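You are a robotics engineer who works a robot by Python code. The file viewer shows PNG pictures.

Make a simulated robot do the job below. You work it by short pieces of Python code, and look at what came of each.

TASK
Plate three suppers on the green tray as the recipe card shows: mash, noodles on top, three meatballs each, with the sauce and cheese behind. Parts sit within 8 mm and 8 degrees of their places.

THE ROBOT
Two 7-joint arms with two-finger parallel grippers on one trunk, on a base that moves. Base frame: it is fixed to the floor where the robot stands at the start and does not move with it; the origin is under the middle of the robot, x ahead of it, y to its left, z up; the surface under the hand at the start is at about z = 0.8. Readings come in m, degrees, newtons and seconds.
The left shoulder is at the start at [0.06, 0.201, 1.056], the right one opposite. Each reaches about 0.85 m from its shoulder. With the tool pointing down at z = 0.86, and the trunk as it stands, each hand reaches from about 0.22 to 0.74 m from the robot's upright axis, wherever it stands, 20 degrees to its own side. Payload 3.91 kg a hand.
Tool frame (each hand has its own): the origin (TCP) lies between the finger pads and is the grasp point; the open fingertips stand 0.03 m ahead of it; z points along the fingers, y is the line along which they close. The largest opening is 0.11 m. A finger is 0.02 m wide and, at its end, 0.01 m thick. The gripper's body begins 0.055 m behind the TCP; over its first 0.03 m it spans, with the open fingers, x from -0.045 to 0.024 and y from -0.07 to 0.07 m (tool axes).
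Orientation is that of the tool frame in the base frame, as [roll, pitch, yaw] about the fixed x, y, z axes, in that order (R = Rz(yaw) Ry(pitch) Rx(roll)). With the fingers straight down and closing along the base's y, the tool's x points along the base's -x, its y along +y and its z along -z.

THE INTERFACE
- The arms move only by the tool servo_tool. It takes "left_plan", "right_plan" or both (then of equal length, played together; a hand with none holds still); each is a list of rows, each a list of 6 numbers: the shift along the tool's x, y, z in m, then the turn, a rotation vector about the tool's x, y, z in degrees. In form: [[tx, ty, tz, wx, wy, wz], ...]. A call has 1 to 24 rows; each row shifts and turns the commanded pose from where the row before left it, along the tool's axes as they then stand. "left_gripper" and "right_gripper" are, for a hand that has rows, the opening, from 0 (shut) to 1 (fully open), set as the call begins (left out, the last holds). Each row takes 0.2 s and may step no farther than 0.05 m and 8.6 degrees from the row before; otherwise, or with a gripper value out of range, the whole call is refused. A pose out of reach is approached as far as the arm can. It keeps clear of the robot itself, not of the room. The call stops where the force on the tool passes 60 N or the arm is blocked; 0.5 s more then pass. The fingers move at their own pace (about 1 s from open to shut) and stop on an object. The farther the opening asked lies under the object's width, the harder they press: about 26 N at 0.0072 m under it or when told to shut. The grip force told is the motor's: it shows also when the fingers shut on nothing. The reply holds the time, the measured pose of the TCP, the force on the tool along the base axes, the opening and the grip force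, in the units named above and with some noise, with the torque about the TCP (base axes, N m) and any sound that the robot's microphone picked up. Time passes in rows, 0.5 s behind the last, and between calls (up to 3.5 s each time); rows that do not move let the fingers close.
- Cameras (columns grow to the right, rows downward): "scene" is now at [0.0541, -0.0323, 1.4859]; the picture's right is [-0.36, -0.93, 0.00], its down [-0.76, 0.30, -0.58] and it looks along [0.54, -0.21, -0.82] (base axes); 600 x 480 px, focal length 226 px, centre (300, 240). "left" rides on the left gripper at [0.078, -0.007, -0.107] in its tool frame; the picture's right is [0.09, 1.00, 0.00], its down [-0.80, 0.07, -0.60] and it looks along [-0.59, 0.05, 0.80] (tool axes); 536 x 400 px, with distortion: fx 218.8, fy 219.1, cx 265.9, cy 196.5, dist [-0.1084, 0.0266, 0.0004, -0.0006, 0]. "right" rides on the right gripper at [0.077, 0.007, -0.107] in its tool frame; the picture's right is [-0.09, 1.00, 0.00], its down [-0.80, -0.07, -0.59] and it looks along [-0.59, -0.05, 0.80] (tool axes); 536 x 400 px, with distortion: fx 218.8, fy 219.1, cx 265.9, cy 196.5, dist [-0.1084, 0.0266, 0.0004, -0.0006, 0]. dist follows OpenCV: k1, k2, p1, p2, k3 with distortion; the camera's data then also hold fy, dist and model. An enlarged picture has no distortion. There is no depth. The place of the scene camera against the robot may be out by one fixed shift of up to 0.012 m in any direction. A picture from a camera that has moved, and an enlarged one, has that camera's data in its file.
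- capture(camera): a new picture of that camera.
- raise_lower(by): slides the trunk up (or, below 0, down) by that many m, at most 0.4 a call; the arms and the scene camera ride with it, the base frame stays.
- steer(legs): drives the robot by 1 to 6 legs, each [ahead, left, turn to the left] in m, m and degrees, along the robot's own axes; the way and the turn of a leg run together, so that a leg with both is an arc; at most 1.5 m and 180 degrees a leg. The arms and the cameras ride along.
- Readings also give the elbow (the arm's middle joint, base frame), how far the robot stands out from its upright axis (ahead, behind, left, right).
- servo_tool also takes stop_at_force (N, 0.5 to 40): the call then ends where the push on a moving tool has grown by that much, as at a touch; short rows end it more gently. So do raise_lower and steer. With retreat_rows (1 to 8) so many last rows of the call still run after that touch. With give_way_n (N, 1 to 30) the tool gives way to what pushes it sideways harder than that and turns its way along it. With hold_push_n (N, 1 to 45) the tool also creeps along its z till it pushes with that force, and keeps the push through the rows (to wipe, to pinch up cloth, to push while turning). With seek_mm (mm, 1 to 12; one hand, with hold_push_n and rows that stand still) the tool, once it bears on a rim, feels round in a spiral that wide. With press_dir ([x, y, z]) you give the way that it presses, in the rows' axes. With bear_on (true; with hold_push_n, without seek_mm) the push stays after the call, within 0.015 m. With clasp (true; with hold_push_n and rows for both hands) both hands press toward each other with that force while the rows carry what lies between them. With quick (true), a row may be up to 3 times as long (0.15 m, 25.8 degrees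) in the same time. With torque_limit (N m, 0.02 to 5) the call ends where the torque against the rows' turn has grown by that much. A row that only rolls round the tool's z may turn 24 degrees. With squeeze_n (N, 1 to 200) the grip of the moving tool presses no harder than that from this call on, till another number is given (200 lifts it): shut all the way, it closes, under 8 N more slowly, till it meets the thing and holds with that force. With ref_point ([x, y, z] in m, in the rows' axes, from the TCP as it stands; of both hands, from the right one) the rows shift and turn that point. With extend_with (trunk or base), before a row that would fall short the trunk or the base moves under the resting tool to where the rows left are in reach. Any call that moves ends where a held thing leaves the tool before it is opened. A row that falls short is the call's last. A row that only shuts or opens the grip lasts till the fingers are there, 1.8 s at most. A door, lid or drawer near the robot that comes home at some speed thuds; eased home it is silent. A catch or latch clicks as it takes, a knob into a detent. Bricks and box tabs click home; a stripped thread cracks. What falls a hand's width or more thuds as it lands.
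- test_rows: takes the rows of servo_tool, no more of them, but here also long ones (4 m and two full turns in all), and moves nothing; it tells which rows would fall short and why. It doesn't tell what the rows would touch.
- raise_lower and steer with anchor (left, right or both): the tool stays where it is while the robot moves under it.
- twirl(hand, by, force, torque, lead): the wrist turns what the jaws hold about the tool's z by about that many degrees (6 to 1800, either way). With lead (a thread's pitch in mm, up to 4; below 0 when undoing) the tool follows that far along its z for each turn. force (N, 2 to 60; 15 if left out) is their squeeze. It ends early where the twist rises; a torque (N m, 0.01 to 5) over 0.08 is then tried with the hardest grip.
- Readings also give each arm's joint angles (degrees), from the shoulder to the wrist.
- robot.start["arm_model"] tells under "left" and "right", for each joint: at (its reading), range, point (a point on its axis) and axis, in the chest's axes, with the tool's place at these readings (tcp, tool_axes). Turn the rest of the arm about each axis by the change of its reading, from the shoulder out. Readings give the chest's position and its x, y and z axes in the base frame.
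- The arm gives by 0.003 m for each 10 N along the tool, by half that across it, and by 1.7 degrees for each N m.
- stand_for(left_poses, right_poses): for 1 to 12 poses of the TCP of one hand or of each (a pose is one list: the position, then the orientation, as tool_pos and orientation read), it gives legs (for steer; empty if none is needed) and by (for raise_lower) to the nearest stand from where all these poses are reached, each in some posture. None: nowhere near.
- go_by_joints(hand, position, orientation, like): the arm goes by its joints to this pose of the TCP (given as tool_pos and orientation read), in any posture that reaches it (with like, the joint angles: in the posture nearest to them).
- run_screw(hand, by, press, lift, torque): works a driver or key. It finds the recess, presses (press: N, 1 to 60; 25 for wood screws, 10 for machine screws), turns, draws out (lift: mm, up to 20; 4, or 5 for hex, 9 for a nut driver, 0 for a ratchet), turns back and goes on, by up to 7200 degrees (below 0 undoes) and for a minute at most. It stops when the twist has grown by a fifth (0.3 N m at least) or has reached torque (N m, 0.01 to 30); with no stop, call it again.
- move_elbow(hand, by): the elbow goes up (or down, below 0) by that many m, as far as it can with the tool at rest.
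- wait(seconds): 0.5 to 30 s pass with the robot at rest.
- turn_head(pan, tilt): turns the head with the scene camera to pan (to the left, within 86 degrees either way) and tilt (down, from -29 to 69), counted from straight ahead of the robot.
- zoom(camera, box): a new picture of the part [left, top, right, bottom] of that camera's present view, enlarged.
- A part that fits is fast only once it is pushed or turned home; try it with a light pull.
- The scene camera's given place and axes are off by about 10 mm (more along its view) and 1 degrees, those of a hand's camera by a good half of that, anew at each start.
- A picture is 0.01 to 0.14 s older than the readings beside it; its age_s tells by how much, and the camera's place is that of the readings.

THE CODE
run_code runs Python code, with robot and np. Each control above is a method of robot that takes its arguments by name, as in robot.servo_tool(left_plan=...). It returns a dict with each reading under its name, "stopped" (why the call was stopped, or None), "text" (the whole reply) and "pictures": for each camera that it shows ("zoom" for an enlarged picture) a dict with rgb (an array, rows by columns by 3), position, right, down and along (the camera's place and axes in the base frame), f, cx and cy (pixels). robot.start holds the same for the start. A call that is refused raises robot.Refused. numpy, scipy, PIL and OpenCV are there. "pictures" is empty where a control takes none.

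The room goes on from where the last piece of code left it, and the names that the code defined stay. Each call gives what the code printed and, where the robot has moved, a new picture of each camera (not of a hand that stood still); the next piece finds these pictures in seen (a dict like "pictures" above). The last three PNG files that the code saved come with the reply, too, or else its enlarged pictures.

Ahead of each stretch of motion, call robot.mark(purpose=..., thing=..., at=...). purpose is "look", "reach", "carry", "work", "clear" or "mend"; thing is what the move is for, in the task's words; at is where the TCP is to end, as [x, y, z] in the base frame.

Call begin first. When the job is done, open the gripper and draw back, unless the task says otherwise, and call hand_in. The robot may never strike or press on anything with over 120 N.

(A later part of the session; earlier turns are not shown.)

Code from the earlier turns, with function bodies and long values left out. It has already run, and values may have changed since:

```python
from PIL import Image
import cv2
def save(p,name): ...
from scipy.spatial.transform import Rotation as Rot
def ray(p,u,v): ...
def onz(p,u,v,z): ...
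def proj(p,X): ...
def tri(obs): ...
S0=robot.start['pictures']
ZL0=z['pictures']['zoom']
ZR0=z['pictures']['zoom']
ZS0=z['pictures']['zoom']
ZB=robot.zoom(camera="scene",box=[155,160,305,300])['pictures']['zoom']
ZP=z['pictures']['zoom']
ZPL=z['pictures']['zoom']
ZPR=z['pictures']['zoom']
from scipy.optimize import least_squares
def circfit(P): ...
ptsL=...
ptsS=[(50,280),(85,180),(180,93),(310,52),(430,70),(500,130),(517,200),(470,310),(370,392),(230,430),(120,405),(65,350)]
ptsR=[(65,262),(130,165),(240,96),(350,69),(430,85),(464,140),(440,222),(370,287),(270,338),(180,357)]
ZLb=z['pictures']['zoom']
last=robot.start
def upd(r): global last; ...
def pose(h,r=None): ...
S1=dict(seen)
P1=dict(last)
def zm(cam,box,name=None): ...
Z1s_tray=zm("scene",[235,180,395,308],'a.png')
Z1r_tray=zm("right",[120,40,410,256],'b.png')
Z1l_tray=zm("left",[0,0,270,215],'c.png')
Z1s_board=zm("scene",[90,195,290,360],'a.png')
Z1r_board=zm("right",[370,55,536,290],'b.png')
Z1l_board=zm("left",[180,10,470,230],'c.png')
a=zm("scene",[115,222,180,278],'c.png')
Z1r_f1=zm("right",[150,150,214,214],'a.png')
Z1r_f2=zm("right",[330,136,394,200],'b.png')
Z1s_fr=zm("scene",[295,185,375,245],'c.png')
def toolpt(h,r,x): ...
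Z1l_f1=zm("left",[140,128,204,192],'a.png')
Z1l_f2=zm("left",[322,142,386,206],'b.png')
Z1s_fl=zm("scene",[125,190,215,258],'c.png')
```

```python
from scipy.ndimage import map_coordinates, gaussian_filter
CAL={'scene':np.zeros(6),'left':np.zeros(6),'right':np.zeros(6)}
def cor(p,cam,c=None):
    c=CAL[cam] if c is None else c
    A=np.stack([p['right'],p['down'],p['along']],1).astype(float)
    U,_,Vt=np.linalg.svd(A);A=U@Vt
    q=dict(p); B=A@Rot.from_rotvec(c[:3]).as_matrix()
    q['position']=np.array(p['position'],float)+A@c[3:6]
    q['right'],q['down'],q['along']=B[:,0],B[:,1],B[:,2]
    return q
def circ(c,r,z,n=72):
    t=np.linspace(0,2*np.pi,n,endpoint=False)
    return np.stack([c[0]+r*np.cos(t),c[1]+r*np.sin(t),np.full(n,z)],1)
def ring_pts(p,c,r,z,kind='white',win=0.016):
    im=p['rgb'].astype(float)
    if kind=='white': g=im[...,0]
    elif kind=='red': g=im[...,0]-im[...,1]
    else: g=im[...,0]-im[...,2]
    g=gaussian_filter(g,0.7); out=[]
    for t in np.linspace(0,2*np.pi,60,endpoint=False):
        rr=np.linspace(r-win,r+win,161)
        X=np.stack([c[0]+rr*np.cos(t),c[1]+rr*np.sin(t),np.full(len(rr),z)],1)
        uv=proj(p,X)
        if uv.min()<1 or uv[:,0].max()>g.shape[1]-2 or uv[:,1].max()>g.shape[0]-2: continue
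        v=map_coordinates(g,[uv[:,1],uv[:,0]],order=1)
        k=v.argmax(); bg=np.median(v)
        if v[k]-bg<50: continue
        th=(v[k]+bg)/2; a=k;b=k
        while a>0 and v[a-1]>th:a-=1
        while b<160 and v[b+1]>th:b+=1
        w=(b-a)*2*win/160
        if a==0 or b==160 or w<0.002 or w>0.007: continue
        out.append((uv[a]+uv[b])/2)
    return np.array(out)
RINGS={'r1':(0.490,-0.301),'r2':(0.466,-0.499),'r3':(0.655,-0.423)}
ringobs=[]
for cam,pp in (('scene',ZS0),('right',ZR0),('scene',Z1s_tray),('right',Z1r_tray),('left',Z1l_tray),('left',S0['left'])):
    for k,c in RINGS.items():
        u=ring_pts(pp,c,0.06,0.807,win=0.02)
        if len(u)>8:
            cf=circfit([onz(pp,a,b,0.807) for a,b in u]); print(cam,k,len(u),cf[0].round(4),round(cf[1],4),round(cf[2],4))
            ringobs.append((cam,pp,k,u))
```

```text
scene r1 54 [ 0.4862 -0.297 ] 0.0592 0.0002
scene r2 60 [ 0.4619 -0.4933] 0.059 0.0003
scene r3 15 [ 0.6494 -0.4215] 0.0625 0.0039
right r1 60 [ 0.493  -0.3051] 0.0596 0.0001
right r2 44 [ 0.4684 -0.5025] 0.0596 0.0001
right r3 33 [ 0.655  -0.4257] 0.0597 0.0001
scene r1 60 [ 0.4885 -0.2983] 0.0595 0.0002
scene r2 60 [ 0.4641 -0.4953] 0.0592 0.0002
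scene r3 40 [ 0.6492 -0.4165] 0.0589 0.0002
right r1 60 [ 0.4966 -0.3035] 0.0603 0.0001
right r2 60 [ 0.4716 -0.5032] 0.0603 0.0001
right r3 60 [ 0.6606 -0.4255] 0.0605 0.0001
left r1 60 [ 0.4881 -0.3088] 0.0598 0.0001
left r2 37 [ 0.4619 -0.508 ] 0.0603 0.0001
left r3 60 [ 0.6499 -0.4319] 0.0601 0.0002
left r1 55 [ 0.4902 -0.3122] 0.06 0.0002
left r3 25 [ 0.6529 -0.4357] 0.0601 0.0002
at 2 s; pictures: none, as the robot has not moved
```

```python
ringobs=[o for o in ringobs if not (o[0]=='scene' and o[2]=='r3' and len(o[3])==15)]
toolobs=[]  # cam, pic, world point, uv, sigma(m)
def addtool(cam,pp,h,P,x,y,uv,sig=0.0004): toolobs.append((cam,pp,toolpt(h,P,[x,y,0.03]),uv,sig))
w=0.055
addtool('right',Z1r_f1,'right',P1,.01,-w,(303,80));addtool('right',Z1r_f1,'right',P1,-.01,-w,(351,217))
addtool('right',Z1r_f2,'right',P1,.01,w,(162,90));addtool('right',Z1r_f2,'right',P1,-.01,w,(142,237))
addtool('left',Z1l_f1,'left',P1,.01,-w,(343,100));addtool('left',Z1l_f1,'left',P1,-.01,-w,(364,252))
addtool('left',Z1l_f2,'left',P1,.01,w,(189,94));addtool('left',Z1l_f2,'left',P1,-.01,w,(143,234))
addtool('scene',Z1s_fl,'left',P1,.01,w,(182,381),.0008);addtool('scene',Z1s_fl,'left',P1,-.01,w,(181,335),.0008);addtool('scene',Z1s_fl,'left',P1,.01,-w,(540,282),.0008)
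addtool('scene',Z1s_fr,'right',P1,.01,w,(160,360),.0008);addtool('scene',Z1s_fr,'right',P1,.01,-w,(462,267),.0008);addtool('scene',Z1s_fr,'right',P1,-.01,-w,(432,226),.0008)
ptobs={'bFL':[('scene',ZB,(90,453)),('left',ZL0,(523,119)),('scene',Z1s_board,(83,463)),('left',Z1l_board,(455,82))],
       'bFR':[('scene',ZB,(526,345)),('left',ZL0,(56,29)),('right',ZR0,(524,117)),('scene',Z1s_board,(514,294)),('left',Z1l_board,(21,48)),('right',Z1r_board,(288,43))],
       'tabFL':[('left',ZLb,(453,218)),('left',Z1l_board,(509,46))],
       'chtop':[('scene',ZB,(466,281)),('left',ZL0,(73,110)),('scene',Z1s_board,(447,250)),('left',Z1l_board,(57,101)),('right',Z1r_board,(387,95))]}
plobs=[('left',ZPL,ptsL),('scene',ZP,ptsS),('right',ZPR,ptsR)]
CAMS=['scene','left','right']
def rays(q,uv):
    uv=np.array(uv,float)
    if 'dist' in q:
        return np.array([ray(q,a,b)[1] for a,b in uv])
    d=np.outer((uv[:,0]-q['cx'])/q['f'],q['right'])+np.outer((uv[:,1]-q['cy'])/q.get('fy',q['f']),q['down'])+q['along']
    return d/np.linalg.norm(d,axis=1)[:,None]
def circres(q,uv,c,r,z):
    d=rays(q,uv);o=q['position'];X=o+d*((z-o[2])/d[:,2])[:,None]
    return np.linalg.norm(X[:,:2]-c,axis=1)-r
def solveBA(verbose=True):
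    names=list(ptobs)
    x0=np.r_[np.concatenate([CAL[c] for c in CAMS]),np.array(list(RINGS.values())).ravel(),0.06,0.807,0.565,0.135,0.095,0.845,
             np.concatenate([tri([(o[1],*o[2]) for o in ptobs[n]])[0] for n in names])]
    def f(x):
        C={c:x[6*i:6*i+6] for i,c in enumerate(CAMS)}; res=[]
        for c in CAMS:
            s=1 if c=='scene' else .6
            res+=list(C[c][:3]/(0.012*s))+list(C[c][3:]/(0.009*s))
        rc=dict(zip(RINGS,x[18:24].reshape(3,2)))
        for cam,pp,k,u in ringobs:
            res+=list(circres(cor(pp,cam,C[cam]),u[::3],rc[k],x[24],x[25])/0.002)
        for cam,pp,u in plobs:
            res+=list(circres(cor(pp,cam,C[cam]),u,x[26:28],x[28],x[29])/0.003)
        for cam,pp,X,uv,sig in toolobs:
            o,d=ray(cor(pp,cam,C[cam]),*uv); res+=list(np.cross(X-o,d)/sig)
        for i,n in enumerate(names):
            X=x[30+3*i:33+3*i]
            for cam,pp,uv in ptobs[n]:
                o,d=ray(cor(pp,cam,C[cam]),*uv); res+=list(np.cross(X-o,d)/0.0012)
        return np.array(res)
    so=least_squares(f,x0,x_scale=0.01); x=so.x
    sd=np.sqrt(np.diag(np.linalg.inv(so.jac.T@so.jac)))
    for i,c in enumerate(CAMS):
        CAL[c]=x[6*i:6*i+6]; print(c,np.degrees(CAL[c][:3]).round(2),(CAL[c][3:]*1000).round(1),'sd',np.degrees(sd[6*i:6*i+3]).round(2),(sd[6*i+3:6*i+6]*1000).round(1))
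    print('rings',x[18:26].round(4),sd[18:26].round(4));print('plate',x[26:30].round(4),sd[26:30].round(4))
    for i,n in enumerate(names): print(n,x[30+3*i:33+3*i].round(4))
    print('rms',np.sqrt(np.mean(so.fun**2)),'max',np.abs(so.fun).max())
    return x
xb=solveBA()
for cam,pp,k,u in ringobs:
    cf=circfit([onz(cor(pp,cam),a,b,xb[25]) for a,b in u]); print(cam,k,cf[0].round(4),round(cf[1],4))
```

```text
scene [0.67 0.61 0.06] [-4.9 -0.5  4.7] sd [0.18 0.14 0.08] [1.6 1.8 0.7]
left [ 0.    0.59 -0.01] [-0.8  6.8  4.1] sd [0.18 0.11 0.08] [0.4 0.5 0.5]
right [-0.15 -0.17 -0.22] [-1.3  0.   5.1] sd [0.17 0.12 0.09] [0.5 0.5 0.5]
rings [ 0.4986 -0.3076  0.4739 -0.5064  0.6618 -0.4288  0.06    0.8039] [0.001  0.0006 0.0009 0.0008 0.0013 0.0009 0.0002 0.0012]
plate [0.5779 0.1345 0.0965 0.8327] [0.0019 0.0012 0.0007 0.0022]
bFL [0.4718 0.2452 0.8064]
bFR [ 0.4362 -0.1698  0.8008]
tabFL [0.446  0.2891 0.7994]
chtop [ 0.4759 -0.1246  0.8839]
rms 0.5029992847207134 max 2.1244148586093092
scene r1 [ 0.4985 -0.3071] 0.06
scene r2 [ 0.4738 -0.5065] 0.0601
right r1 [ 0.4967 -0.3082] 0.0597
right r2 [ 0.4729 -0.506 ] 0.0599
right r3 [ 0.6597 -0.4288] 0.0599
scene r1 [ 0.4988 -0.3075] 0.06
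scene r2 [ 0.4741 -0.5066] 0.0601
scene r3 [ 0.6613 -0.4289] 0.06
right r1 [ 0.4995 -0.3074] 0.0601
right r2 [ 0.4751 -0.5068] 0.0603
right r3 [ 0.6638 -0.4289] 0.0605
left r1 [ 0.4978 -0.3072] 0.0599
left r2 [ 0.4728 -0.5057] 0.06
left r3 [ 0.6606 -0.4289] 0.06
left r1 [ 0.5004 -0.3084] 0.0598
left r3 [ 0.6632 -0.4295] 0.0598
at 2 s; pictures: none, as the robot has not moved
```

```python
def ortho(q,x0,x1,y0,y1,z,res=0.0005,grid=0.02,marks=None):
    xs=np.arange(x1,x0,-res);ys=np.arange(y1,y0,-res)
    X,Y=np.meshgrid(xs,ys,indexing='ij')
    uv=proj(q,np.stack([X.ravel(),Y.ravel(),np.full(X.size,z)],1)).astype(np.float32).reshape(X.shape+(2,))
    im=cv2.remap(q['rgb'],uv[...,0],uv[...,1],cv2.INTER_CUBIC)
    if grid:
        ov=im.copy()
        for x in np.arange(np.ceil(x0/grid)*grid,x1,grid):
            r=int(round((x1-x)/res));cv2.line(ov,(0,r),(im.shape[1],r),(0,0,255),1);cv2.putText(im,'%.2f'%x,(0,r),0,0.35,(255,255,0));cv2.putText(ov,'%.2f'%x,(0,r),0,0.35,(255,255,0))
        for y in np.arange(np.ceil(y0/grid)*grid,y1,grid):
            c=int(round((y1-y)/res));cv2.line(ov,(c,0),(c,im.shape[0]),(0,0,255),1);cv2.putText(im,'%.2f'%y,(c,10),0,0.3,(255,255,0));cv2.putText(ov,'%.2f'%y,(c,10),0,0.3,(255,255,0))
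        im=cv2.addWeighted(im,0.7,ov,0.3,0)
    for m in (marks or []):
        P=np.atleast_2d(m); pts=np.stack([(y1-P[:,1])/res,(x1-P[:,0])/res],1)
        if len(pts)==1: cv2.drawMarker(im,tuple(int(round(a)) for a in pts[0]),(255,0,255),cv2.MARKER_CROSS,10)
        else: cv2.polylines(im,[np.round(pts*8).astype(np.int32)],True,(255,0,255),1,cv2.LINE_AA,3)
    return im
Image.fromarray(ortho(cor(Z1l_board,'left'),0.42,0.88,-0.22,0.28,0.825)).save('a.png')
Image.fromarray(ortho(cor(Z1s_board,'scene'),0.42,0.88,-0.22,0.28,0.825)).save('b.png')
Image.fromarray(ortho(cor(Z1r_tray,'right'),0.34,0.80,-0.66,-0.16,0.804,marks=[circ(xb[18+2*i:20+2*i],0.095,0) for i in range(3)])).save('c.png')
```

```text
at 2 s; pictures: a.png, b.png, c.png
```

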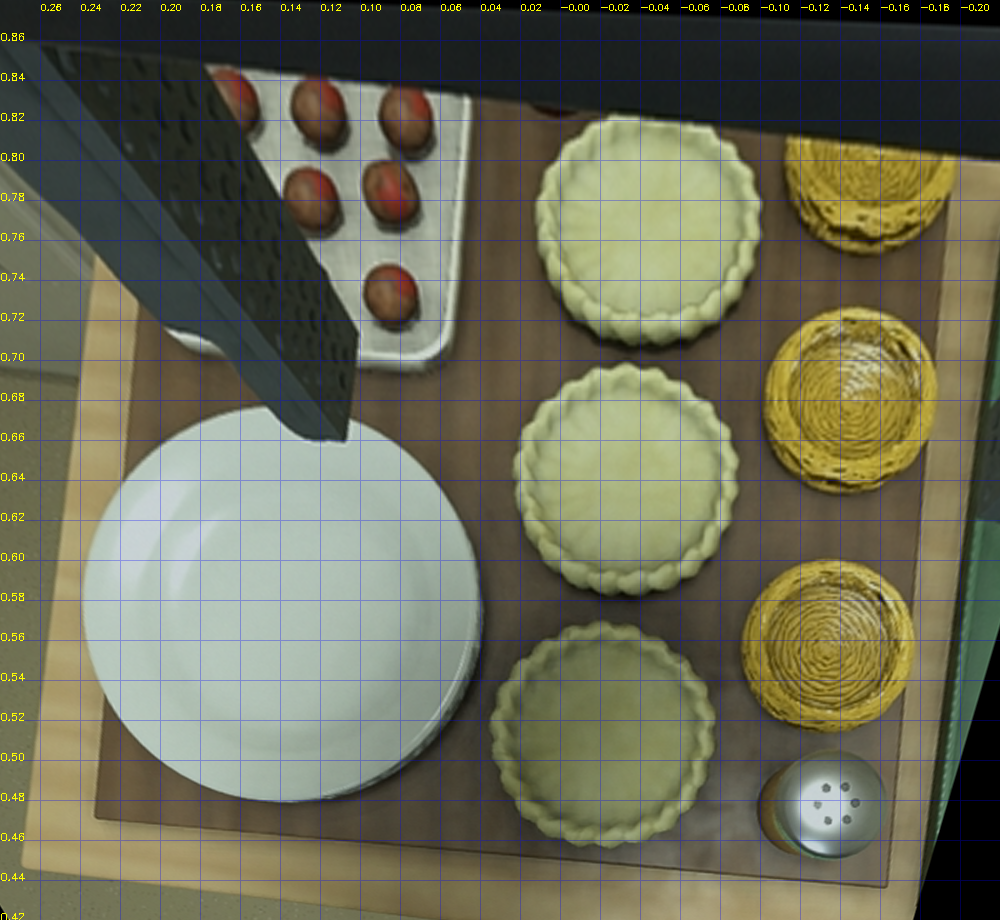

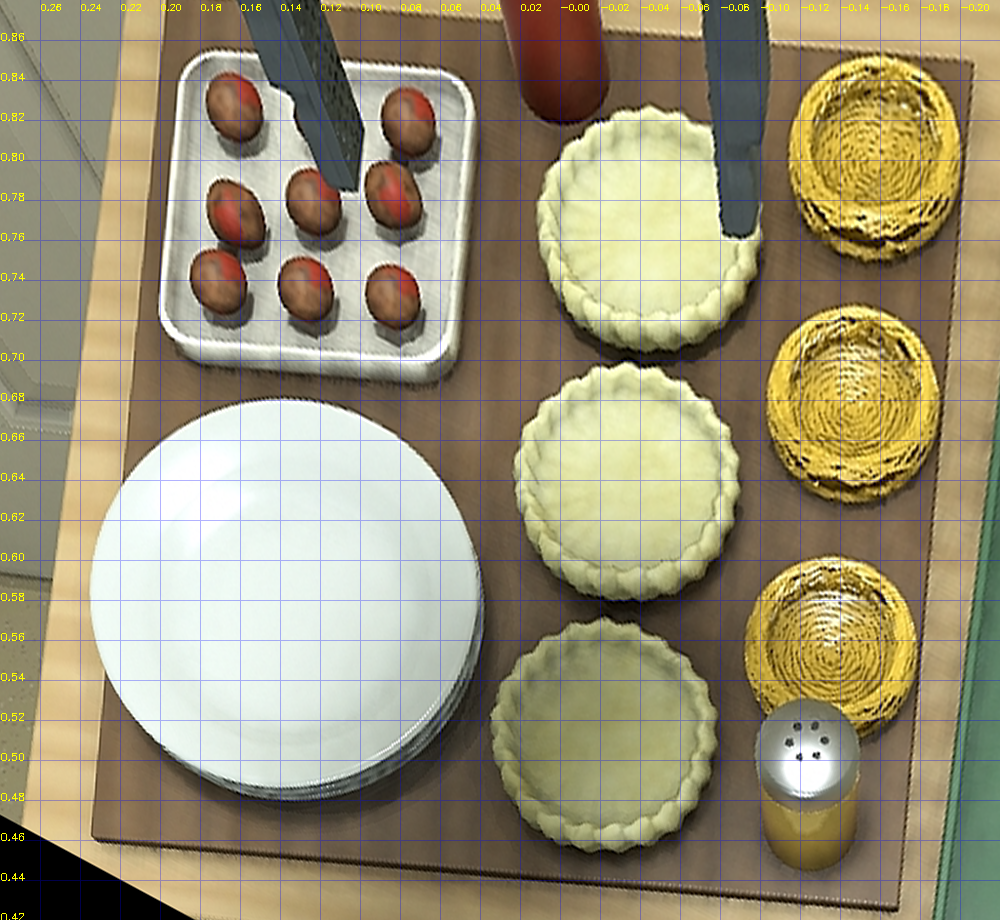

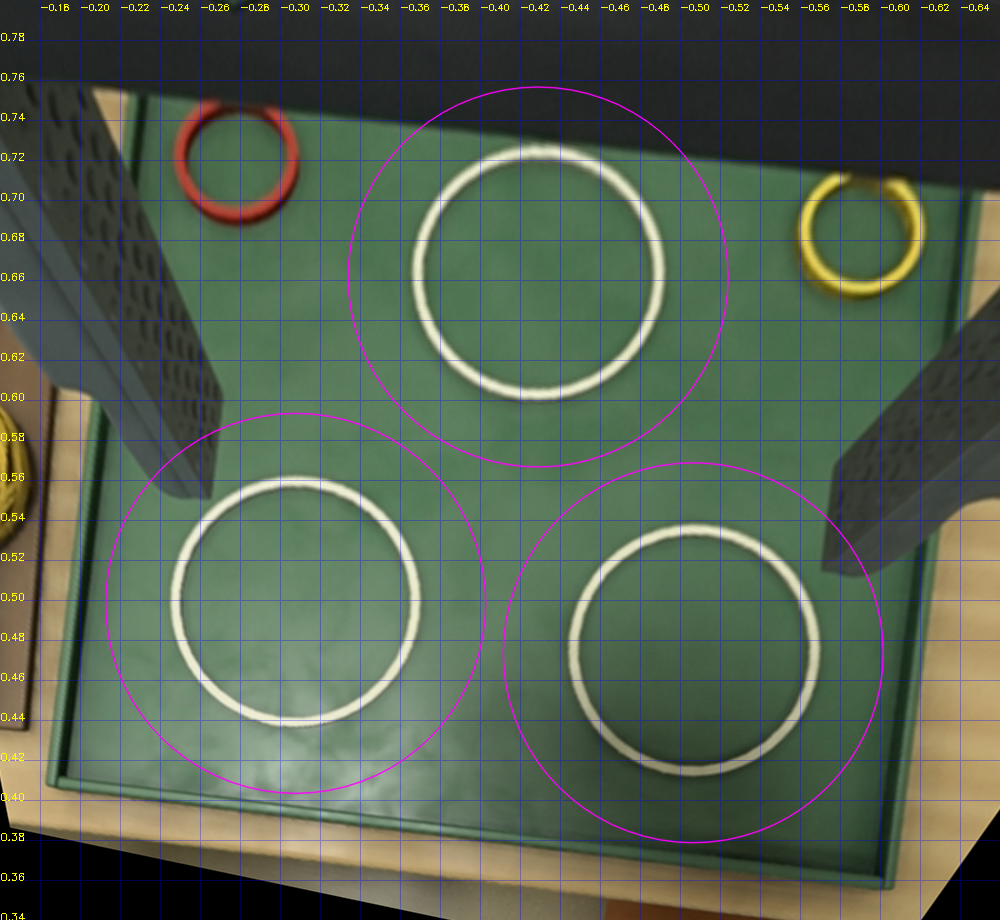

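```python
from scipy.spatial.transform import Slerp
EZ=np.array([0,0,1.])
def ori(n_ang,lean):
    # tool x points (horizontally) along azimuth n_ang; fingers lean away from that side by lean
    a=np.radians(n_ang);l=np.radians(lean);n=np.array([np.cos(a),np.sin(a),0])
    z=-np.cos(l)*EZ-np.sin(l)*n; x=np.cos(l)*n-np.sin(l)*EZ
    return np.stack([x,np.cross(z,x),z],1)
def angle(R1,R2): return np.degrees(np.linalg.norm(Rot.from_matrix(R1.T@R2).as_rotvec()))
def times(start,wps,w=38.):
    T=[0.];p0,R0=start
    for p,R,v in wps:
        T.append(T[-1]+max(np.linalg.norm(np.array(p)-p0)/v,angle(R0,R)/w,1e-3));p0,R0=np.array(p),R
    return np.array(T)
def sample(start,wps,T,Ts=0.4,N=None):
    P=np.array([start[0]]+[w[0] for w in wps],float);sl=Slerp(T,Rot.from_matrix([start[1]]+[w[1] for w in wps]))
    n=int(np.ceil((T[-1]+Ts)/0.2-1e-6)) if N is None else N
    sc=T[-1]/(n*0.2-Ts); out=[]
    for k in range(1,n+1):
        tt=np.clip((k*0.2-np.linspace(0,Ts,21))*sc,0,T[-1])
        out.append((np.array([np.interp(tt,T,P[:,i]).mean() for i in range(3)]),sl(tt).mean().as_matrix()))
    return out
def torows(start,poses):
    p0,R0=start;rows=[]
    for p,R in poses:
        rows.append([float(a) for a in np.r_[R0.T@(p-p0),np.degrees(Rot.from_matrix(R0.T@R).as_rotvec())]]);p0,R0=p,R
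    return rows
def plan(Ts=0.4,**hw):
    st={h:pose(h) for h in hw};T={h:times(st[h],hw[h]) for h in hw}
    N=max(int(np.ceil((T[h][-1]+Ts)/0.2-1e-6)) for h in hw)
    return {h+'_plan':torows(st[h],sample(st[h],hw[h],T[h],Ts,N)) for h in hw}
def brief(r):
    s='t=%s stopped=%s'%(r.get('clock'),r.get('stopped'))
    for h in ('left','right'):
        if h+'_tool_pos' in r: s+='\n %s %s %s F%s w%s g%s j%s'%(h,r[h+'_tool_pos'],r[h+'_orientation'],r[h+'_ft_force'],r[h+'_width'],r[h+'_finger_force'],r.get(h+'_joint angles'))
    ex=[l for l in r['text'].split('\n') if not l.startswith(('left_','right_','clock','trunk travel','robot x','stands out','chest','head pan'))]
    print(s,'| chest',r.get('chest position'),*ex)
def run(pl,show=True,**kw):
    n=len(next(iter(pl.values())))
    for i in range(0,n,24):
        r=upd(robot.servo_tool(**{k:v[i:i+24] for k,v in pl.items()},**kw))
        if r['stopped']: break
    if show: brief(r)
    return r
RP=0.095; WP=0.055; LEAN=12.
def clasp_pose(h,c,psi,out=0.,d=0.003):
    # c: plate centre at the height of its edge; the finger edges touch d above their tips
    az=90+psi if h=='left' else psi-90
    R=ori(az,LEAN);n=np.array([np.cos(np.radians(az)),np.sin(np.radians(az)),0])
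    cp=np.array(c,float)+n*(np.sqrt(RP**2-(WP/2)**2)+out)
    return cp-R@np.array([-0.01,0,0.03-d]),R
for nm,obs in dict(wFL=[('scene',Z1s_tray,(139,451)),('right',Z1r_tray,(506,37)),('left',Z1l_tray,(343,18))],wFR=[('scene',Z1s_tray,(573,295)),('right',Z1r_tray,(25,85))],wBL=[('scene',Z1s_tray,(32,124)),('left',Z1l_tray,(387,378))]).items():
    print(nm,tri([(cor(p,c),*uv) for c,p,uv in obs]))
PC=np.array([0.574,0.134,0.838])
hov={h:clasp_pose(h,PC+[0,0,0.05],25,out=0.012) for h in ('left','right')}
print(hov)
pl=plan(left=[(*hov['left'],0.2)],right=[(*hov['right'],0.2)])
print(len(pl['left_plan']))
print(robot.test_rows(**pl)['text'])
for c,psi in (([0.474,-0.506,0.824],25),([0.499,-0.308,0.824],35),([0.662,-0.429,0.824],3)):
    tp={h+'_plan':torows(pose(h),[hov[h],clasp_pose(h,[0.62,-0.125,0.88],(25+psi)/2),clasp_pose(h,c,psi)]) for h in hov}
    print(c,robot.test_rows(**tp)['text'])
```

```text
wFL (array([ 0.40769046, -0.18473301,  0.80696587]), [0.003, 0.0006, 0.0033])
wFR (array([ 0.35637401, -0.60381305,  0.80697281]), [0.0001, 0.0001])
wBL (array([ 0.79584553, -0.23520138,  0.8045565 ]), [0.0008, 0.0008])
{'left': (array([0.52399253, 0.24124137, 0.91233087]), array([[-4.13383039e-01,  9.06307787e-01,  8.78672774e-02],
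       [ 8.86502787e-01,  4.22618262e-01, -1.88431984e-01],
       [-2.07911691e-01, -1.38777878e-17, -9.78147601e-01]])), 'right': (array([0.62400747, 0.02675863, 0.91233087]), array([[ 4.13383039e-01, -9.06307787e-01, -8.78672774e-02],
       [-8.86502787e-01, -4.22618262e-01,  1.88431984e-01],
       [-2.07911691e-01, -1.38777878e-17, -9.78147601e-01]]))}
19
every row is in reach
[0.474, -0.506, 0.824] every row is in reach
[0.499, -0.308, 0.824] every row is in reach
[0.662, -0.429, 0.824] every row is in reach
at 2 s; pictures: scene
```

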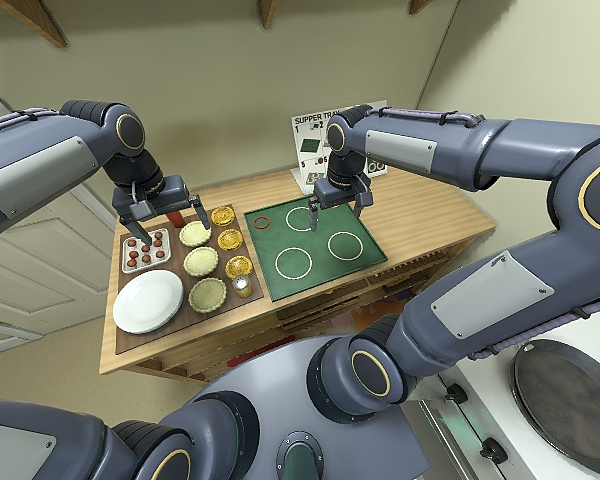

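```python
robot.mark(purpose="reach",thing="top plate",at=[float(a) for a in hov['right'][0]])
r=run(pl,left_gripper=0.5,right_gripper=0.5)
P2=dict(last)
```

```text
t=6.6 stopped=None
 left [0.525, 0.2431, 0.9109] [180.0, 12.0, 114.8] F[0.0, -0.1, -0.1] w0.0551 g0.0 j[28.1, 19.5, -4.9, 107.6, -4.6, 42.4, -88.8]
 right [0.6198, 0.0262, 0.9115] [180.0, 11.9, -65.1] F[-0.1, 0.9, 0.2] w0.0547 g0.1 j[-27.1, 75.1, 24.5, 48.8, -29.5, 72.0, -71.8] | chest [0.0926, -0.0974, 1.0554] left joints allow a turn about the tool's z of: [130.0, -320.0] right joints allow a turn about the tool's z of: [270.0, -110.0]
at 7 s; pictures: scene, right, left
```

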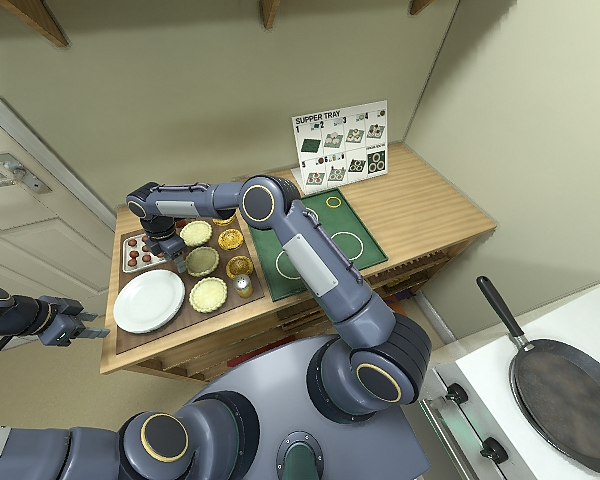

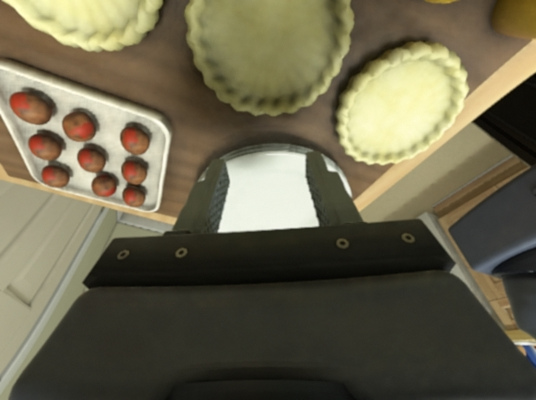

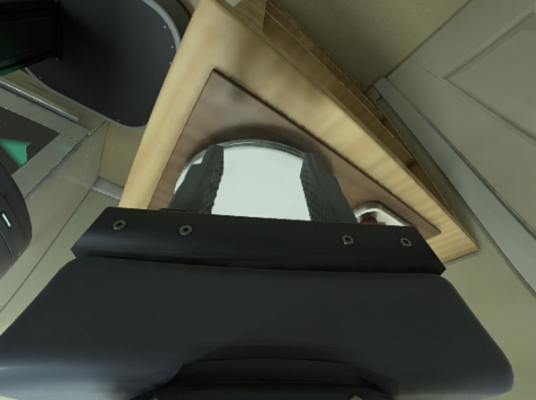

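```python
S2=dict(seen)
ZC=zm("scene",[283,97,395,197],'a.png')
ZC2=zm("scene",[340,138,394,186],'b.png')
ZC3=zm("scene",[296,150,352,196],'c.png')
print(S1['left']['position'],Z1l_tray['position'],Z1l_f1['position'],Z1l_f2['position'])
print(S1['right']['position'],Z1r_tray['position'],Z1r_f1['position'],Z1r_f2['position'])
print(S1['scene']['position'],Z1s_tray['position'],Z1s_fr['position'],Z1s_fl['position'],S2['scene']['position'],ZC['position'],ZC2['position'])
print(toolpt('left',P1,[0.078,-0.007,-0.107]),toolpt('right',P1,[0.077,0.007,-0.107]))
print(P1['robot x, y, heading'],P2['robot x, y, heading'],P1['chest axes'],P2['chest axes'])
```

```text
[ 0.4538 -0.0454  1.2239] [ 0.4538 -0.0454  1.2239] [ 0.4538 -0.0454  1.2239] [ 0.4538 -0.0454  1.2239]
[ 0.3511 -0.375   1.1876] [ 0.3511 -0.375   1.1876] [ 0.3511 -0.375   1.1876] [ 0.3511 -0.375   1.1876]
[ 0.1405 -0.1386  1.4859] [ 0.1405 -0.1386  1.4859] [ 0.1405 -0.1386  1.4859] [ 0.1405 -0.1386  1.4859] [ 0.1412 -0.1355  1.486 ] [ 0.1412 -0.1355  1.486 ] [ 0.1412 -0.1355  1.486 ]
[ 0.45487978 -0.04695914  1.22352359] [ 0.35203932 -0.37689345  1.18455801]
[0.0928, -0.0986, -6.8] [0.0928, -0.0985, -6.8] [[0.9929, -0.1188, -0.0018], [0.1188, 0.9929, 0.0006], [0.0017, -0.0008, 1.0]] [[0.9929, -0.1186, -0.0021], [0.1186, 0.9929, -0.0014], [0.0022, 0.0011, 1.0]]
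at 7 s; pictures: a.png, b.png, c.png
```

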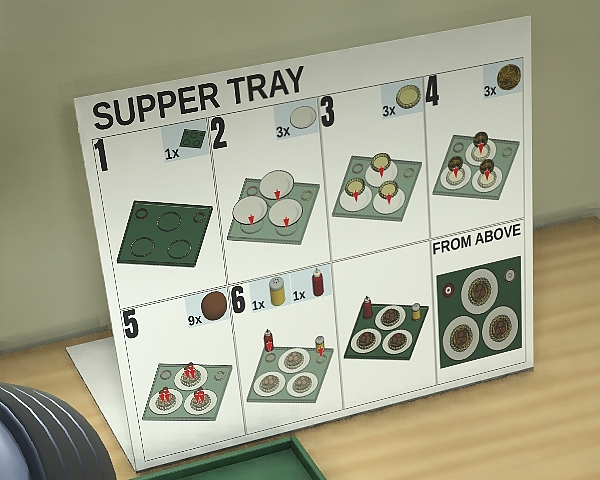

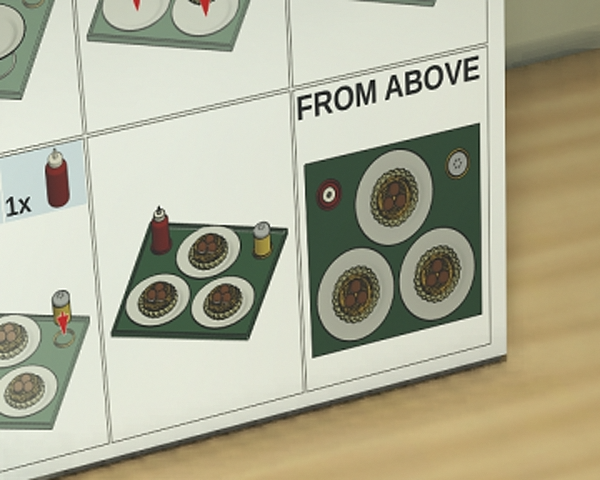

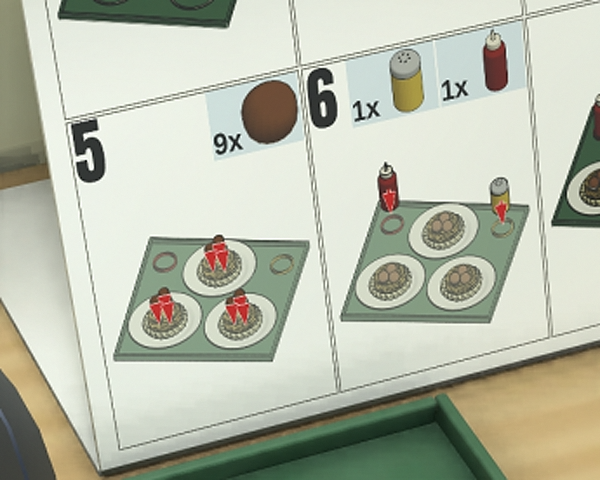

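```python
acc=np.mean([zm("scene",[340,138,394,186])['rgb'].astype(float) for i in range(6)],0)
H=cv2.getPerspectiveTransform(np.float32([(305,164),(480,123),(482,314),(313,357)]),np.float32([(0,0),(840,0),(840,780),(0,780)]))
im=cv2.warpPerspective(acc.astype(np.float32),H,(840,780),flags=cv2.INTER_CUBIC)
im=np.clip((im/255).clip(0,1)**0.7*255,0,255).astype(np.uint8)
Image.fromarray(im).save('a.png')
for i in range(3):
    c=robot.capture(camera='right'); print(list(c.keys()),c['pictures']['right']['position'],c['pictures']['right']['along'],c.get('right_tool_pos'))
print(c['text'])
print(S2['right']['position'],toolpt('right',P2,[0.077,0.007,-0.107]),S2['left']['position'],toolpt('left',P2,[0.078,-0.007,-0.107]))
```

```text
['stopped', 'text', 'taken', 'pictures'] [ 0.6552 -0.0646  1.0003] [-0.268   0.6969 -0.6652] None
['stopped', 'text', 'taken', 'pictures'] [ 0.6552 -0.0646  1.0003] [-0.268   0.6969 -0.6652] None
['stopped', 'text', 'taken', 'pictures'] [ 0.6552 -0.0646  1.0003] [-0.268   0.6969 -0.6652] None
taken
[ 0.6552 -0.0646  1.0003] [ 0.65446339 -0.06510154  1.00032274] [0.4776 0.3297 1.0007] [0.47731188 0.3296181  0.99934468]
at 7 s; pictures: a.png
```

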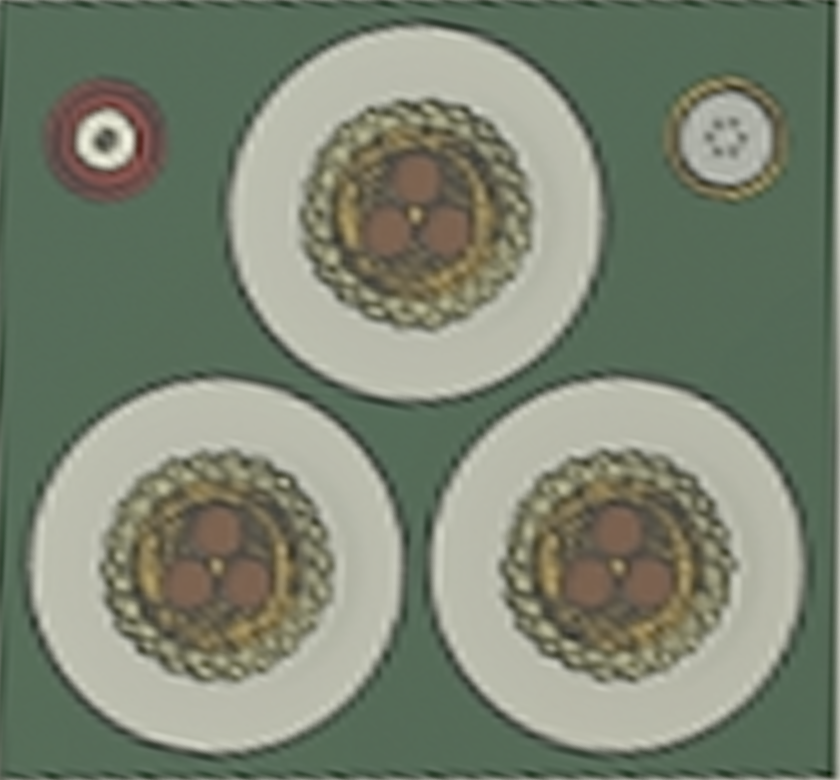

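```python
for i in range(3):
    r=robot.wait(seconds=0.5)
    a=robot.capture(camera='right')['pictures']['right'];b=robot.capture(camera='left')['pictures']['left']
    print(r['right_tool_pos'],r['right_orientation'],a['position'],a['along'],r['right_joint angles'],r['right_ft_force'])
    print('   ',r['left_tool_pos'],r['left_orientation'],b['position'],b['along'],r['left_joint angles'],r['left_ft_force'],r['chest position'])
```

```text
[0.6197, 0.0262, 0.9113] [180.0, 11.9, -65.1] [ 0.6552 -0.0646  1.0001] [-0.2689  0.6965 -0.6653] [-27.1, 75.2, 24.5, 48.8, -29.5, 72.0, -71.8] [1.1, 0.2, 0.3]
    [0.5251, 0.2432, 0.9109] [180.0, 12.0, 114.8] [0.4777 0.3297 1.0007] [ 0.3616 -0.6564 -0.6622] [28.1, 19.5, -4.9, 107.6, -4.6, 42.4, -88.8] [0.7, -0.9, 0.3] [0.0927, -0.0974, 1.0554]
[0.6197, 0.0263, 0.9112] [180.0, 11.9, -65.1] [ 0.6552 -0.0645  1.    ] [-0.269   0.6964 -0.6653] [-27.1, 75.2, 24.5, 48.8, -29.5, 72.0, -71.8] [-0.6, -0.5, -0.6]
    [0.5251, 0.2432, 0.9109] [180.0, 12.0, 114.8] [0.4776 0.3297 1.0007] [ 0.3616 -0.6564 -0.6622] [28.1, 19.5, -4.9, 107.6, -4.6, 42.4, -88.8] [0.2, 0.8, 0.2] [0.0927, -0.0974, 1.0554]
[0.6197, 0.0263, 0.9112] [180.0, 11.9, -65.1] [ 0.6552 -0.0645  1.    ] [-0.269   0.6964 -0.6654] [-27.1, 75.2, 24.5, 48.8, -29.5, 72.0, -71.8] [0.1, 0.0, 0.1]
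    [0.5251, 0.2432, 0.9109] [180.0, 12.0, 114.8] [0.4776 0.3297 1.0007] [ 0.3616 -0.6564 -0.6622] [28.1, 19.5, -4.9, 107.6, -4.6, 42.4, -88.8] [0.4, 0.0, -0.5] [0.0927, -0.0974, 1.0554]
at 8 s; pictures: scene
```

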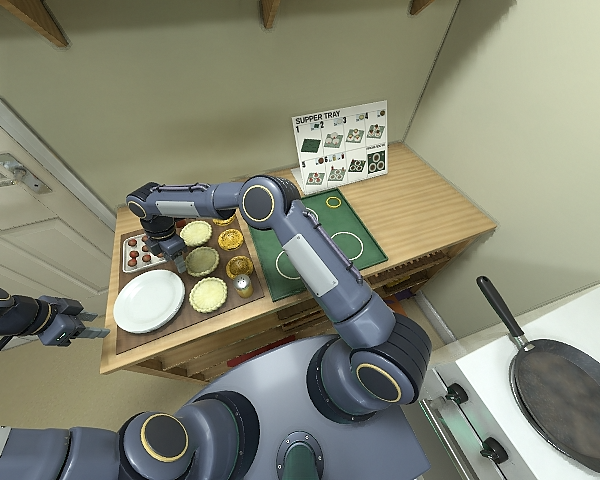

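```python
upd(r);P2=dict(last)
def mount(h,P,pic):
    p,R=pose(h,P);A=np.stack([pic['right'],pic['down'],pic['along']],1)
    return R.T@(pic['position']-p),R.T@A
S2={c:robot.capture(camera=c)['pictures'][c] for c in CAMS}
for h in ('left','right'):
    for P,S in ((robot.start,S0),(P1,S1),(P2,S2)):
        t,A=mount(h,P,S[h]);print(h,t.round(4),A[:,0].round(4),A[:,2].round(4))
Z2l=zm('left',[165,115,345,225],'a.png');Z2r=zm('right',[185,125,365,240],'b.png')
Z2s=zm('scene',[70,235,200,345],'c.png')
```

```text
left [ 0.0775 -0.0079 -0.1064] [ 8.97e-02  9.96e-01 -2.00e-04] [-0.5922  0.0535  0.804 ]
left [ 0.0793 -0.0056 -0.1074] [ 0.0845  0.9964 -0.    ] [-0.5917  0.0503  0.8047]
left [ 0.0776 -0.0068 -0.1083] [0.0888 0.9961 0.    ] [-0.5935  0.0529  0.8032]
right [ 0.0791  0.0062 -0.1059] [-8.790e-02  9.961e-01 -9.000e-04] [-0.5917 -0.0516  0.8046]
right [ 0.0782  0.0088 -0.11  ] [-0.0877  0.9961  0.0018] [-0.5917 -0.0535  0.8044]
right [ 0.0769  0.006  -0.107 ] [-0.0871  0.9962 -0.0032] [-0.5917 -0.0492  0.8047]
at 8 s; pictures: a.png, b.png, c.png
```

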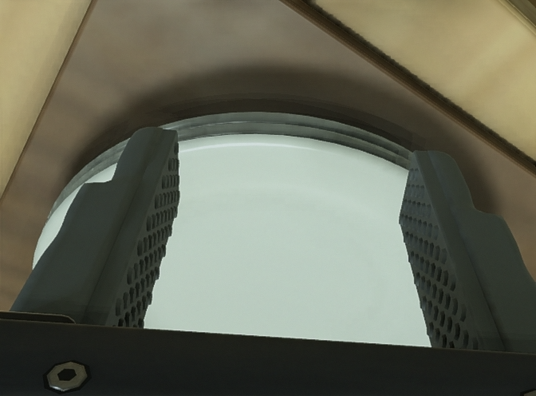

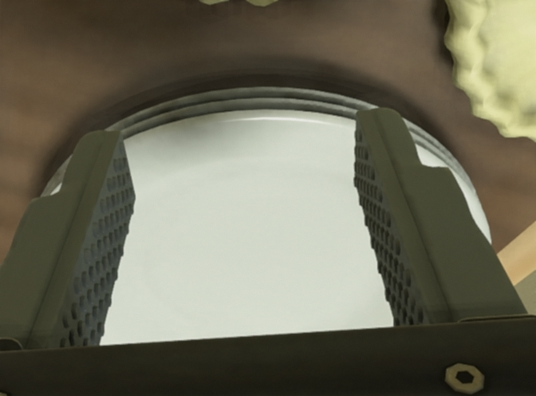

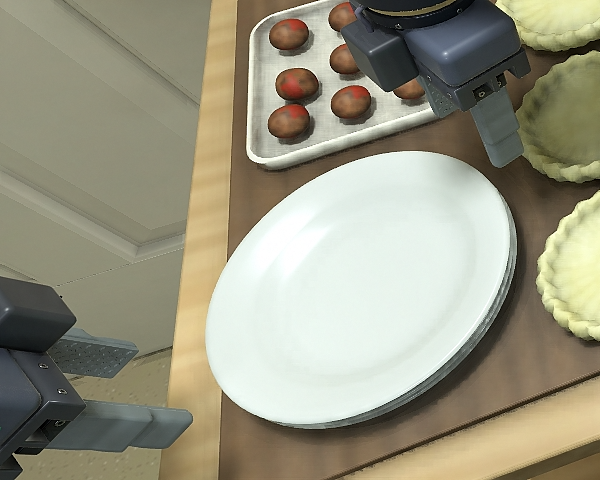

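```python
AM=robot.start['arm_model']
def fk(h,q):
    m=AM[h];R=np.eye(3);t=np.zeros(3)
    for a0,a,pt,ax in zip(m['at'],q,m['point'],m['axis']):
        ax=np.array(ax)/np.linalg.norm(ax);Ri=Rot.from_rotvec(ax*np.radians(a-a0)).as_matrix();ti=np.array(pt)-Ri@np.array(pt)
        t=R@ti+t;R=R@Ri
    return R@np.array(m['tcp'])+t,R@np.array(m['tool_axes']).T
def fkw(h,P):
    p,R=fk(h,P[h+'_joint angles']);C=np.array(P['chest axes']).T
    return np.array(P['chest position'])+C@p,C@R
for h in ('left','right'):
    for P,S in ((robot.start,S0),(P1,S1),(P2,S2)):
        p,R=fkw(h,P);q,Q=pose(h,P)
        print(h,'tcp-fk',(R.T@(q-p)*1000).round(1),'cam in fk',(R.T@(S[h]['position']-p)*1000).round(1),np.degrees(Rot.from_matrix(R.T@Q).as_rotvec()).round(2))
Z2l_a=zm('left',[195,132,255,177],'a.png');Z2l_b=zm('left',[270,135,330,198],'b.png')
Z2r_a=zm('right',[195,140,260,190],'c.png');Z2r_b=zm('right',[280,138,360,200])
```

```text
left tcp-fk [-2.6 -0.1 -0.7] cam in fk [  74.7   -8.1 -107.2] [-0.02  0.1  -0.05]
left tcp-fk [-1.6 -1.3  0.2] cam in fk [  77.5   -7.2 -107.3] [-0.09  0.07 -0.14]
left tcp-fk [-1.8  0.8  0.6] cam in fk [  75.5   -5.8 -107.9] [0.01 0.14 0.17]
right tcp-fk [-2.4  0.6  1.3] cam in fk [  76.2    6.8 -104.9] [-0.01  0.21 -0.01]
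right tcp-fk [-2.  -0.5  0.6] cam in fk [  76.     8.1 -109.6] [-0.13  0.07  0.03]
right tcp-fk [ 1.9  0.6 -0.6] cam in fk [  79.     7.  -107.4] [ 0.13 -0.11  0.1 ]
at 8 s; pictures: a.png, b.png, c.png
```

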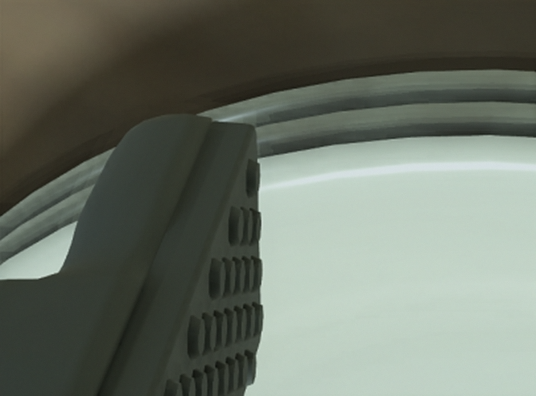

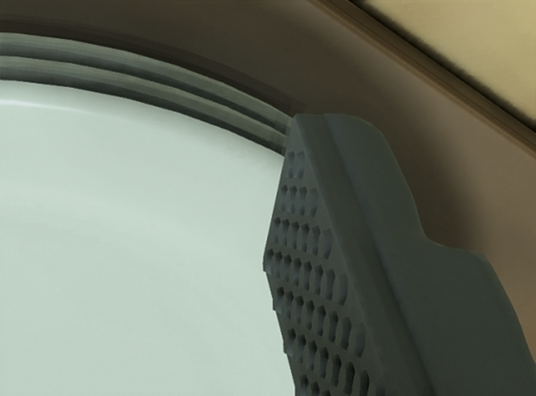

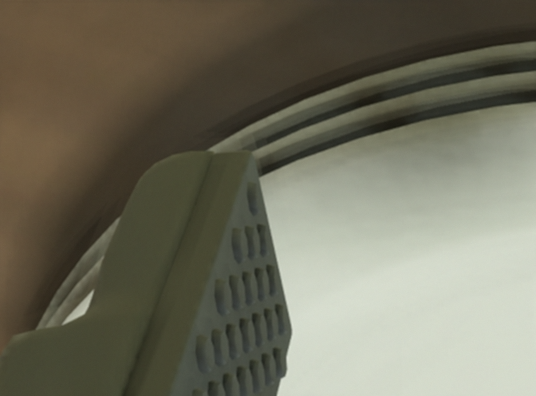

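```python
def orth(A):
    U,_,Vt=np.linalg.svd(A);return U@Vt
def axes(p): return orth(np.stack([p['right'],p['down'],p['along']],1).astype(float))
def mk(rv,al):
    rv=np.array(rv);al=np.array(al);return orth(np.stack([rv,np.cross(al,rv),al],1))
MNT={'left':(np.array([0.0778,-0.007,-0.1072]),mk([0.0877,0.9961,0],[-0.592,0.0521,0.8042])),
     'right':(np.array([0.0774,0.007,-0.1072]),mk([-0.0877,0.9961,0],[-0.592,-0.0521,0.8042]))}
def fused(h,P,pic,wc=0.3):
    p,R=pose(h,P);t,M=MNT[h];R2=axes(pic)@M.T
    Rf=Rot.from_matrix([R,R2]).mean(weights=[1-wc,wc]).as_matrix()
    return (1-wc)*p+wc*(np.array(pic['position'])-Rf@t),Rf
VIEW={}
def addview(key,P,S):
    for c in S:
        if c=='scene': VIEW[c,key]=(np.array(S[c]['position'],float),axes(S[c]))
        elif c in MNT: VIEW[c,key]=fused(c,P,S[c])
addview(0,robot.start,S0);addview(1,P1,S1);addview(2,P2,S2)
DEL={}
def vpose(cam,key,D=None):
    p,R=VIEW[cam,key];d=(DEL if D is None else D).get((cam,key),np.zeros(6))
    return p+d[3:],Rot.from_rotvec(d[:3]).as_matrix()@R
def campic(pic,cam,p,R,c):
    if cam!='scene':
        t,M=MNT[cam];p=p+R@t;R=R@M
    q=dict(pic);q['position']=p+R@c[3:];B=R@Rot.from_rotvec(c[:3]).as_matrix()
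    q['right'],q['down'],q['along']=B[:,0],B[:,1],B[:,2];return q
def V(pic,cam,key,C=None,D=None): return campic(pic,cam,*vpose(cam,key,D),(C or CAL)[cam])
def edge_pts(q,c,r,z,win=0.006,th=60,n=120,chan=2,sign=-1):
    g=gaussian_filter(q['rgb'][...,chan].astype(float),0.8);out=[]
    for t in np.linspace(0,2*np.pi,n,endpoint=False):
        rr=np.linspace(r-win,r+win,121)
        uv=proj(q,np.stack([c[0]+rr*np.cos(t),c[1]+rr*np.sin(t),np.full(121,z)],1))
        if uv.min()<1 or uv[:,0].max()>g.shape[1]-2 or uv[:,1].max()>g.shape[0]-2: continue
        v=map_coordinates(g,[uv[:,1],uv[:,0]],order=1)
        if v[:10].mean()<120: continue
        dv=np.gradient(v);k=np.argmin(dv[5:-5])+5
        if v[max(k-15,0)]-v[min(k+15,120)]<th: continue
        out.append(uv[k])
    return np.array(out)
def robust(q,u,z,tol=0.0007):
    for it,tl in enumerate((0.004,0.002,0.001,tol)):
        X=np.array([onz(q,a,b,z) for a,b in u]);c,r,e=circfit(X);m=np.abs(np.linalg.norm(X[:,:2]-c,axis=1)-r)<tl;u=u[m]
    return u,circfit([onz(q,a,b,z) for a,b in u])
PL=[]
for cam,pp,key in (('left',ZPL,0),('scene',ZP,0),('right',ZPR,0),('left',Z1l_board,1),('scene',Z1s_board,1),('left',Z2l,2),('right',Z2r,2),('scene',Z2s,2)):
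    q=V(pp,cam,key);u=edge_pts(q,PC[:2],0.095,0.838,win=0.008,n=240)
    if key==2 and cam!='scene':
        keep=((u[:,0]>182)&(u[:,0]<402)&(u[:,1]<200))|((u[:,0]<52)&(u[:,1]>205)&(u[:,1]<255)) if cam=='left' else ((u[:,0]>128)&(u[:,0]<352)&(u[:,1]<160))|((u[:,0]>465)&(u[:,1]<240)&(u[:,1]>185))
        u=u[keep]
    u,cf=robust(q,u,0.838);print(cam,key,len(u),cf[0].round(4),round(cf[1],4),round(cf[2],5));PL.append((cam,pp,key,u))
ims=[]
for cam,pp,key,u in PL[-3:]:
    im=pp['rgb'].copy()
    for a,b in u: cv2.circle(im,(int(round(a)),int(round(b))),1,(255,0,0),-1)
    ims.append(im[:396])
Image.fromarray(np.hstack(ims[:2])).save('a.png');save(Z2r_b,'b.png')
```

```text
left 0 199 [0.5767 0.1339] 0.0957 0.00023
scene 0 201 [0.5738 0.1338] 0.095 0.00021
right 0 167 [0.5726 0.1292] 0.0952 0.00037
left 1 184 [0.5752 0.1331] 0.0955 0.00028
scene 1 212 [0.5748 0.1331] 0.095 0.00029
left 2 30 [0.5733 0.1307] 0.095 0.0001
right 2 20 [0.5722 0.1359] 0.0947 0.0001
scene 2 207 [0.5746 0.133 ] 0.095 0.00023
at 8 s; pictures: a.png, b.png
```

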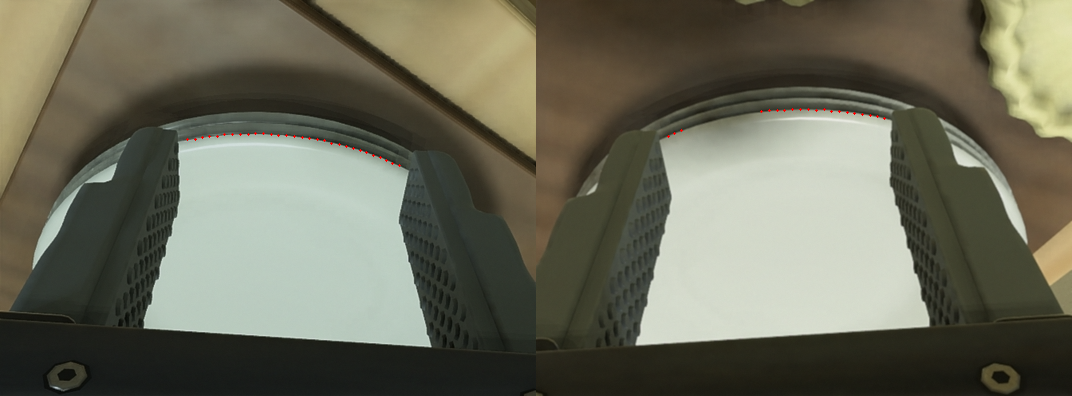

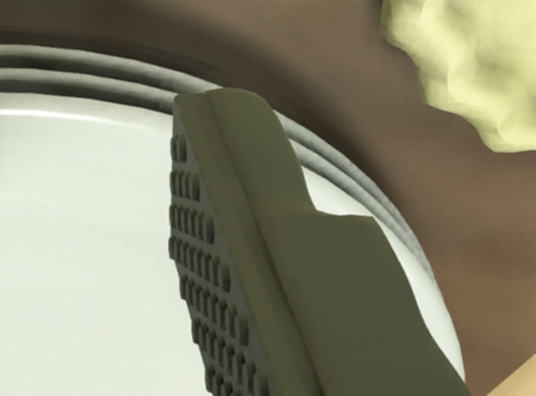

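```python
Z2s_l=zm('scene',[78,305,122,345]);Z2s_r=zm('scene',[158,247,198,279]);Z2l_c=zm('left',[168,160,208,200],'c.png')
for nm,pp,h in (('a.png',Z2s_l,'left'),('b.png',Z2s_r,'right')):
    q=V(pp,'scene',2);im=pp['rgb'].copy();p,R=vpose(h,2)
    for y in (-0.0275,0.0275):
        for x in (0.01,-0.01):
            uv=proj(q,p+R@np.array([x,y,0.03]))[0];print(h,x,y,uv.round(0));cv2.circle(im,tuple(int(round(a)) for a in uv),2,(255,0,0),-1)
    Image.fromarray(im).save(nm)
save(Z2l_c,'c.png')
```

```text
left 0.01 -0.0275 [307. 374.]
left -0.01 -0.0275 [388. 290.]
left 0.01 0.0275 [180. 211.]
left -0.01 0.0275 [259. 132.]
right 0.01 -0.0275 [224. 177.]
right -0.01 -0.0275 [131. 233.]
right 0.01 0.0275 [392. 320.]
right -0.01 0.0275 [299. 380.]
at 8 s; pictures: a.png, b.png, c.png
```

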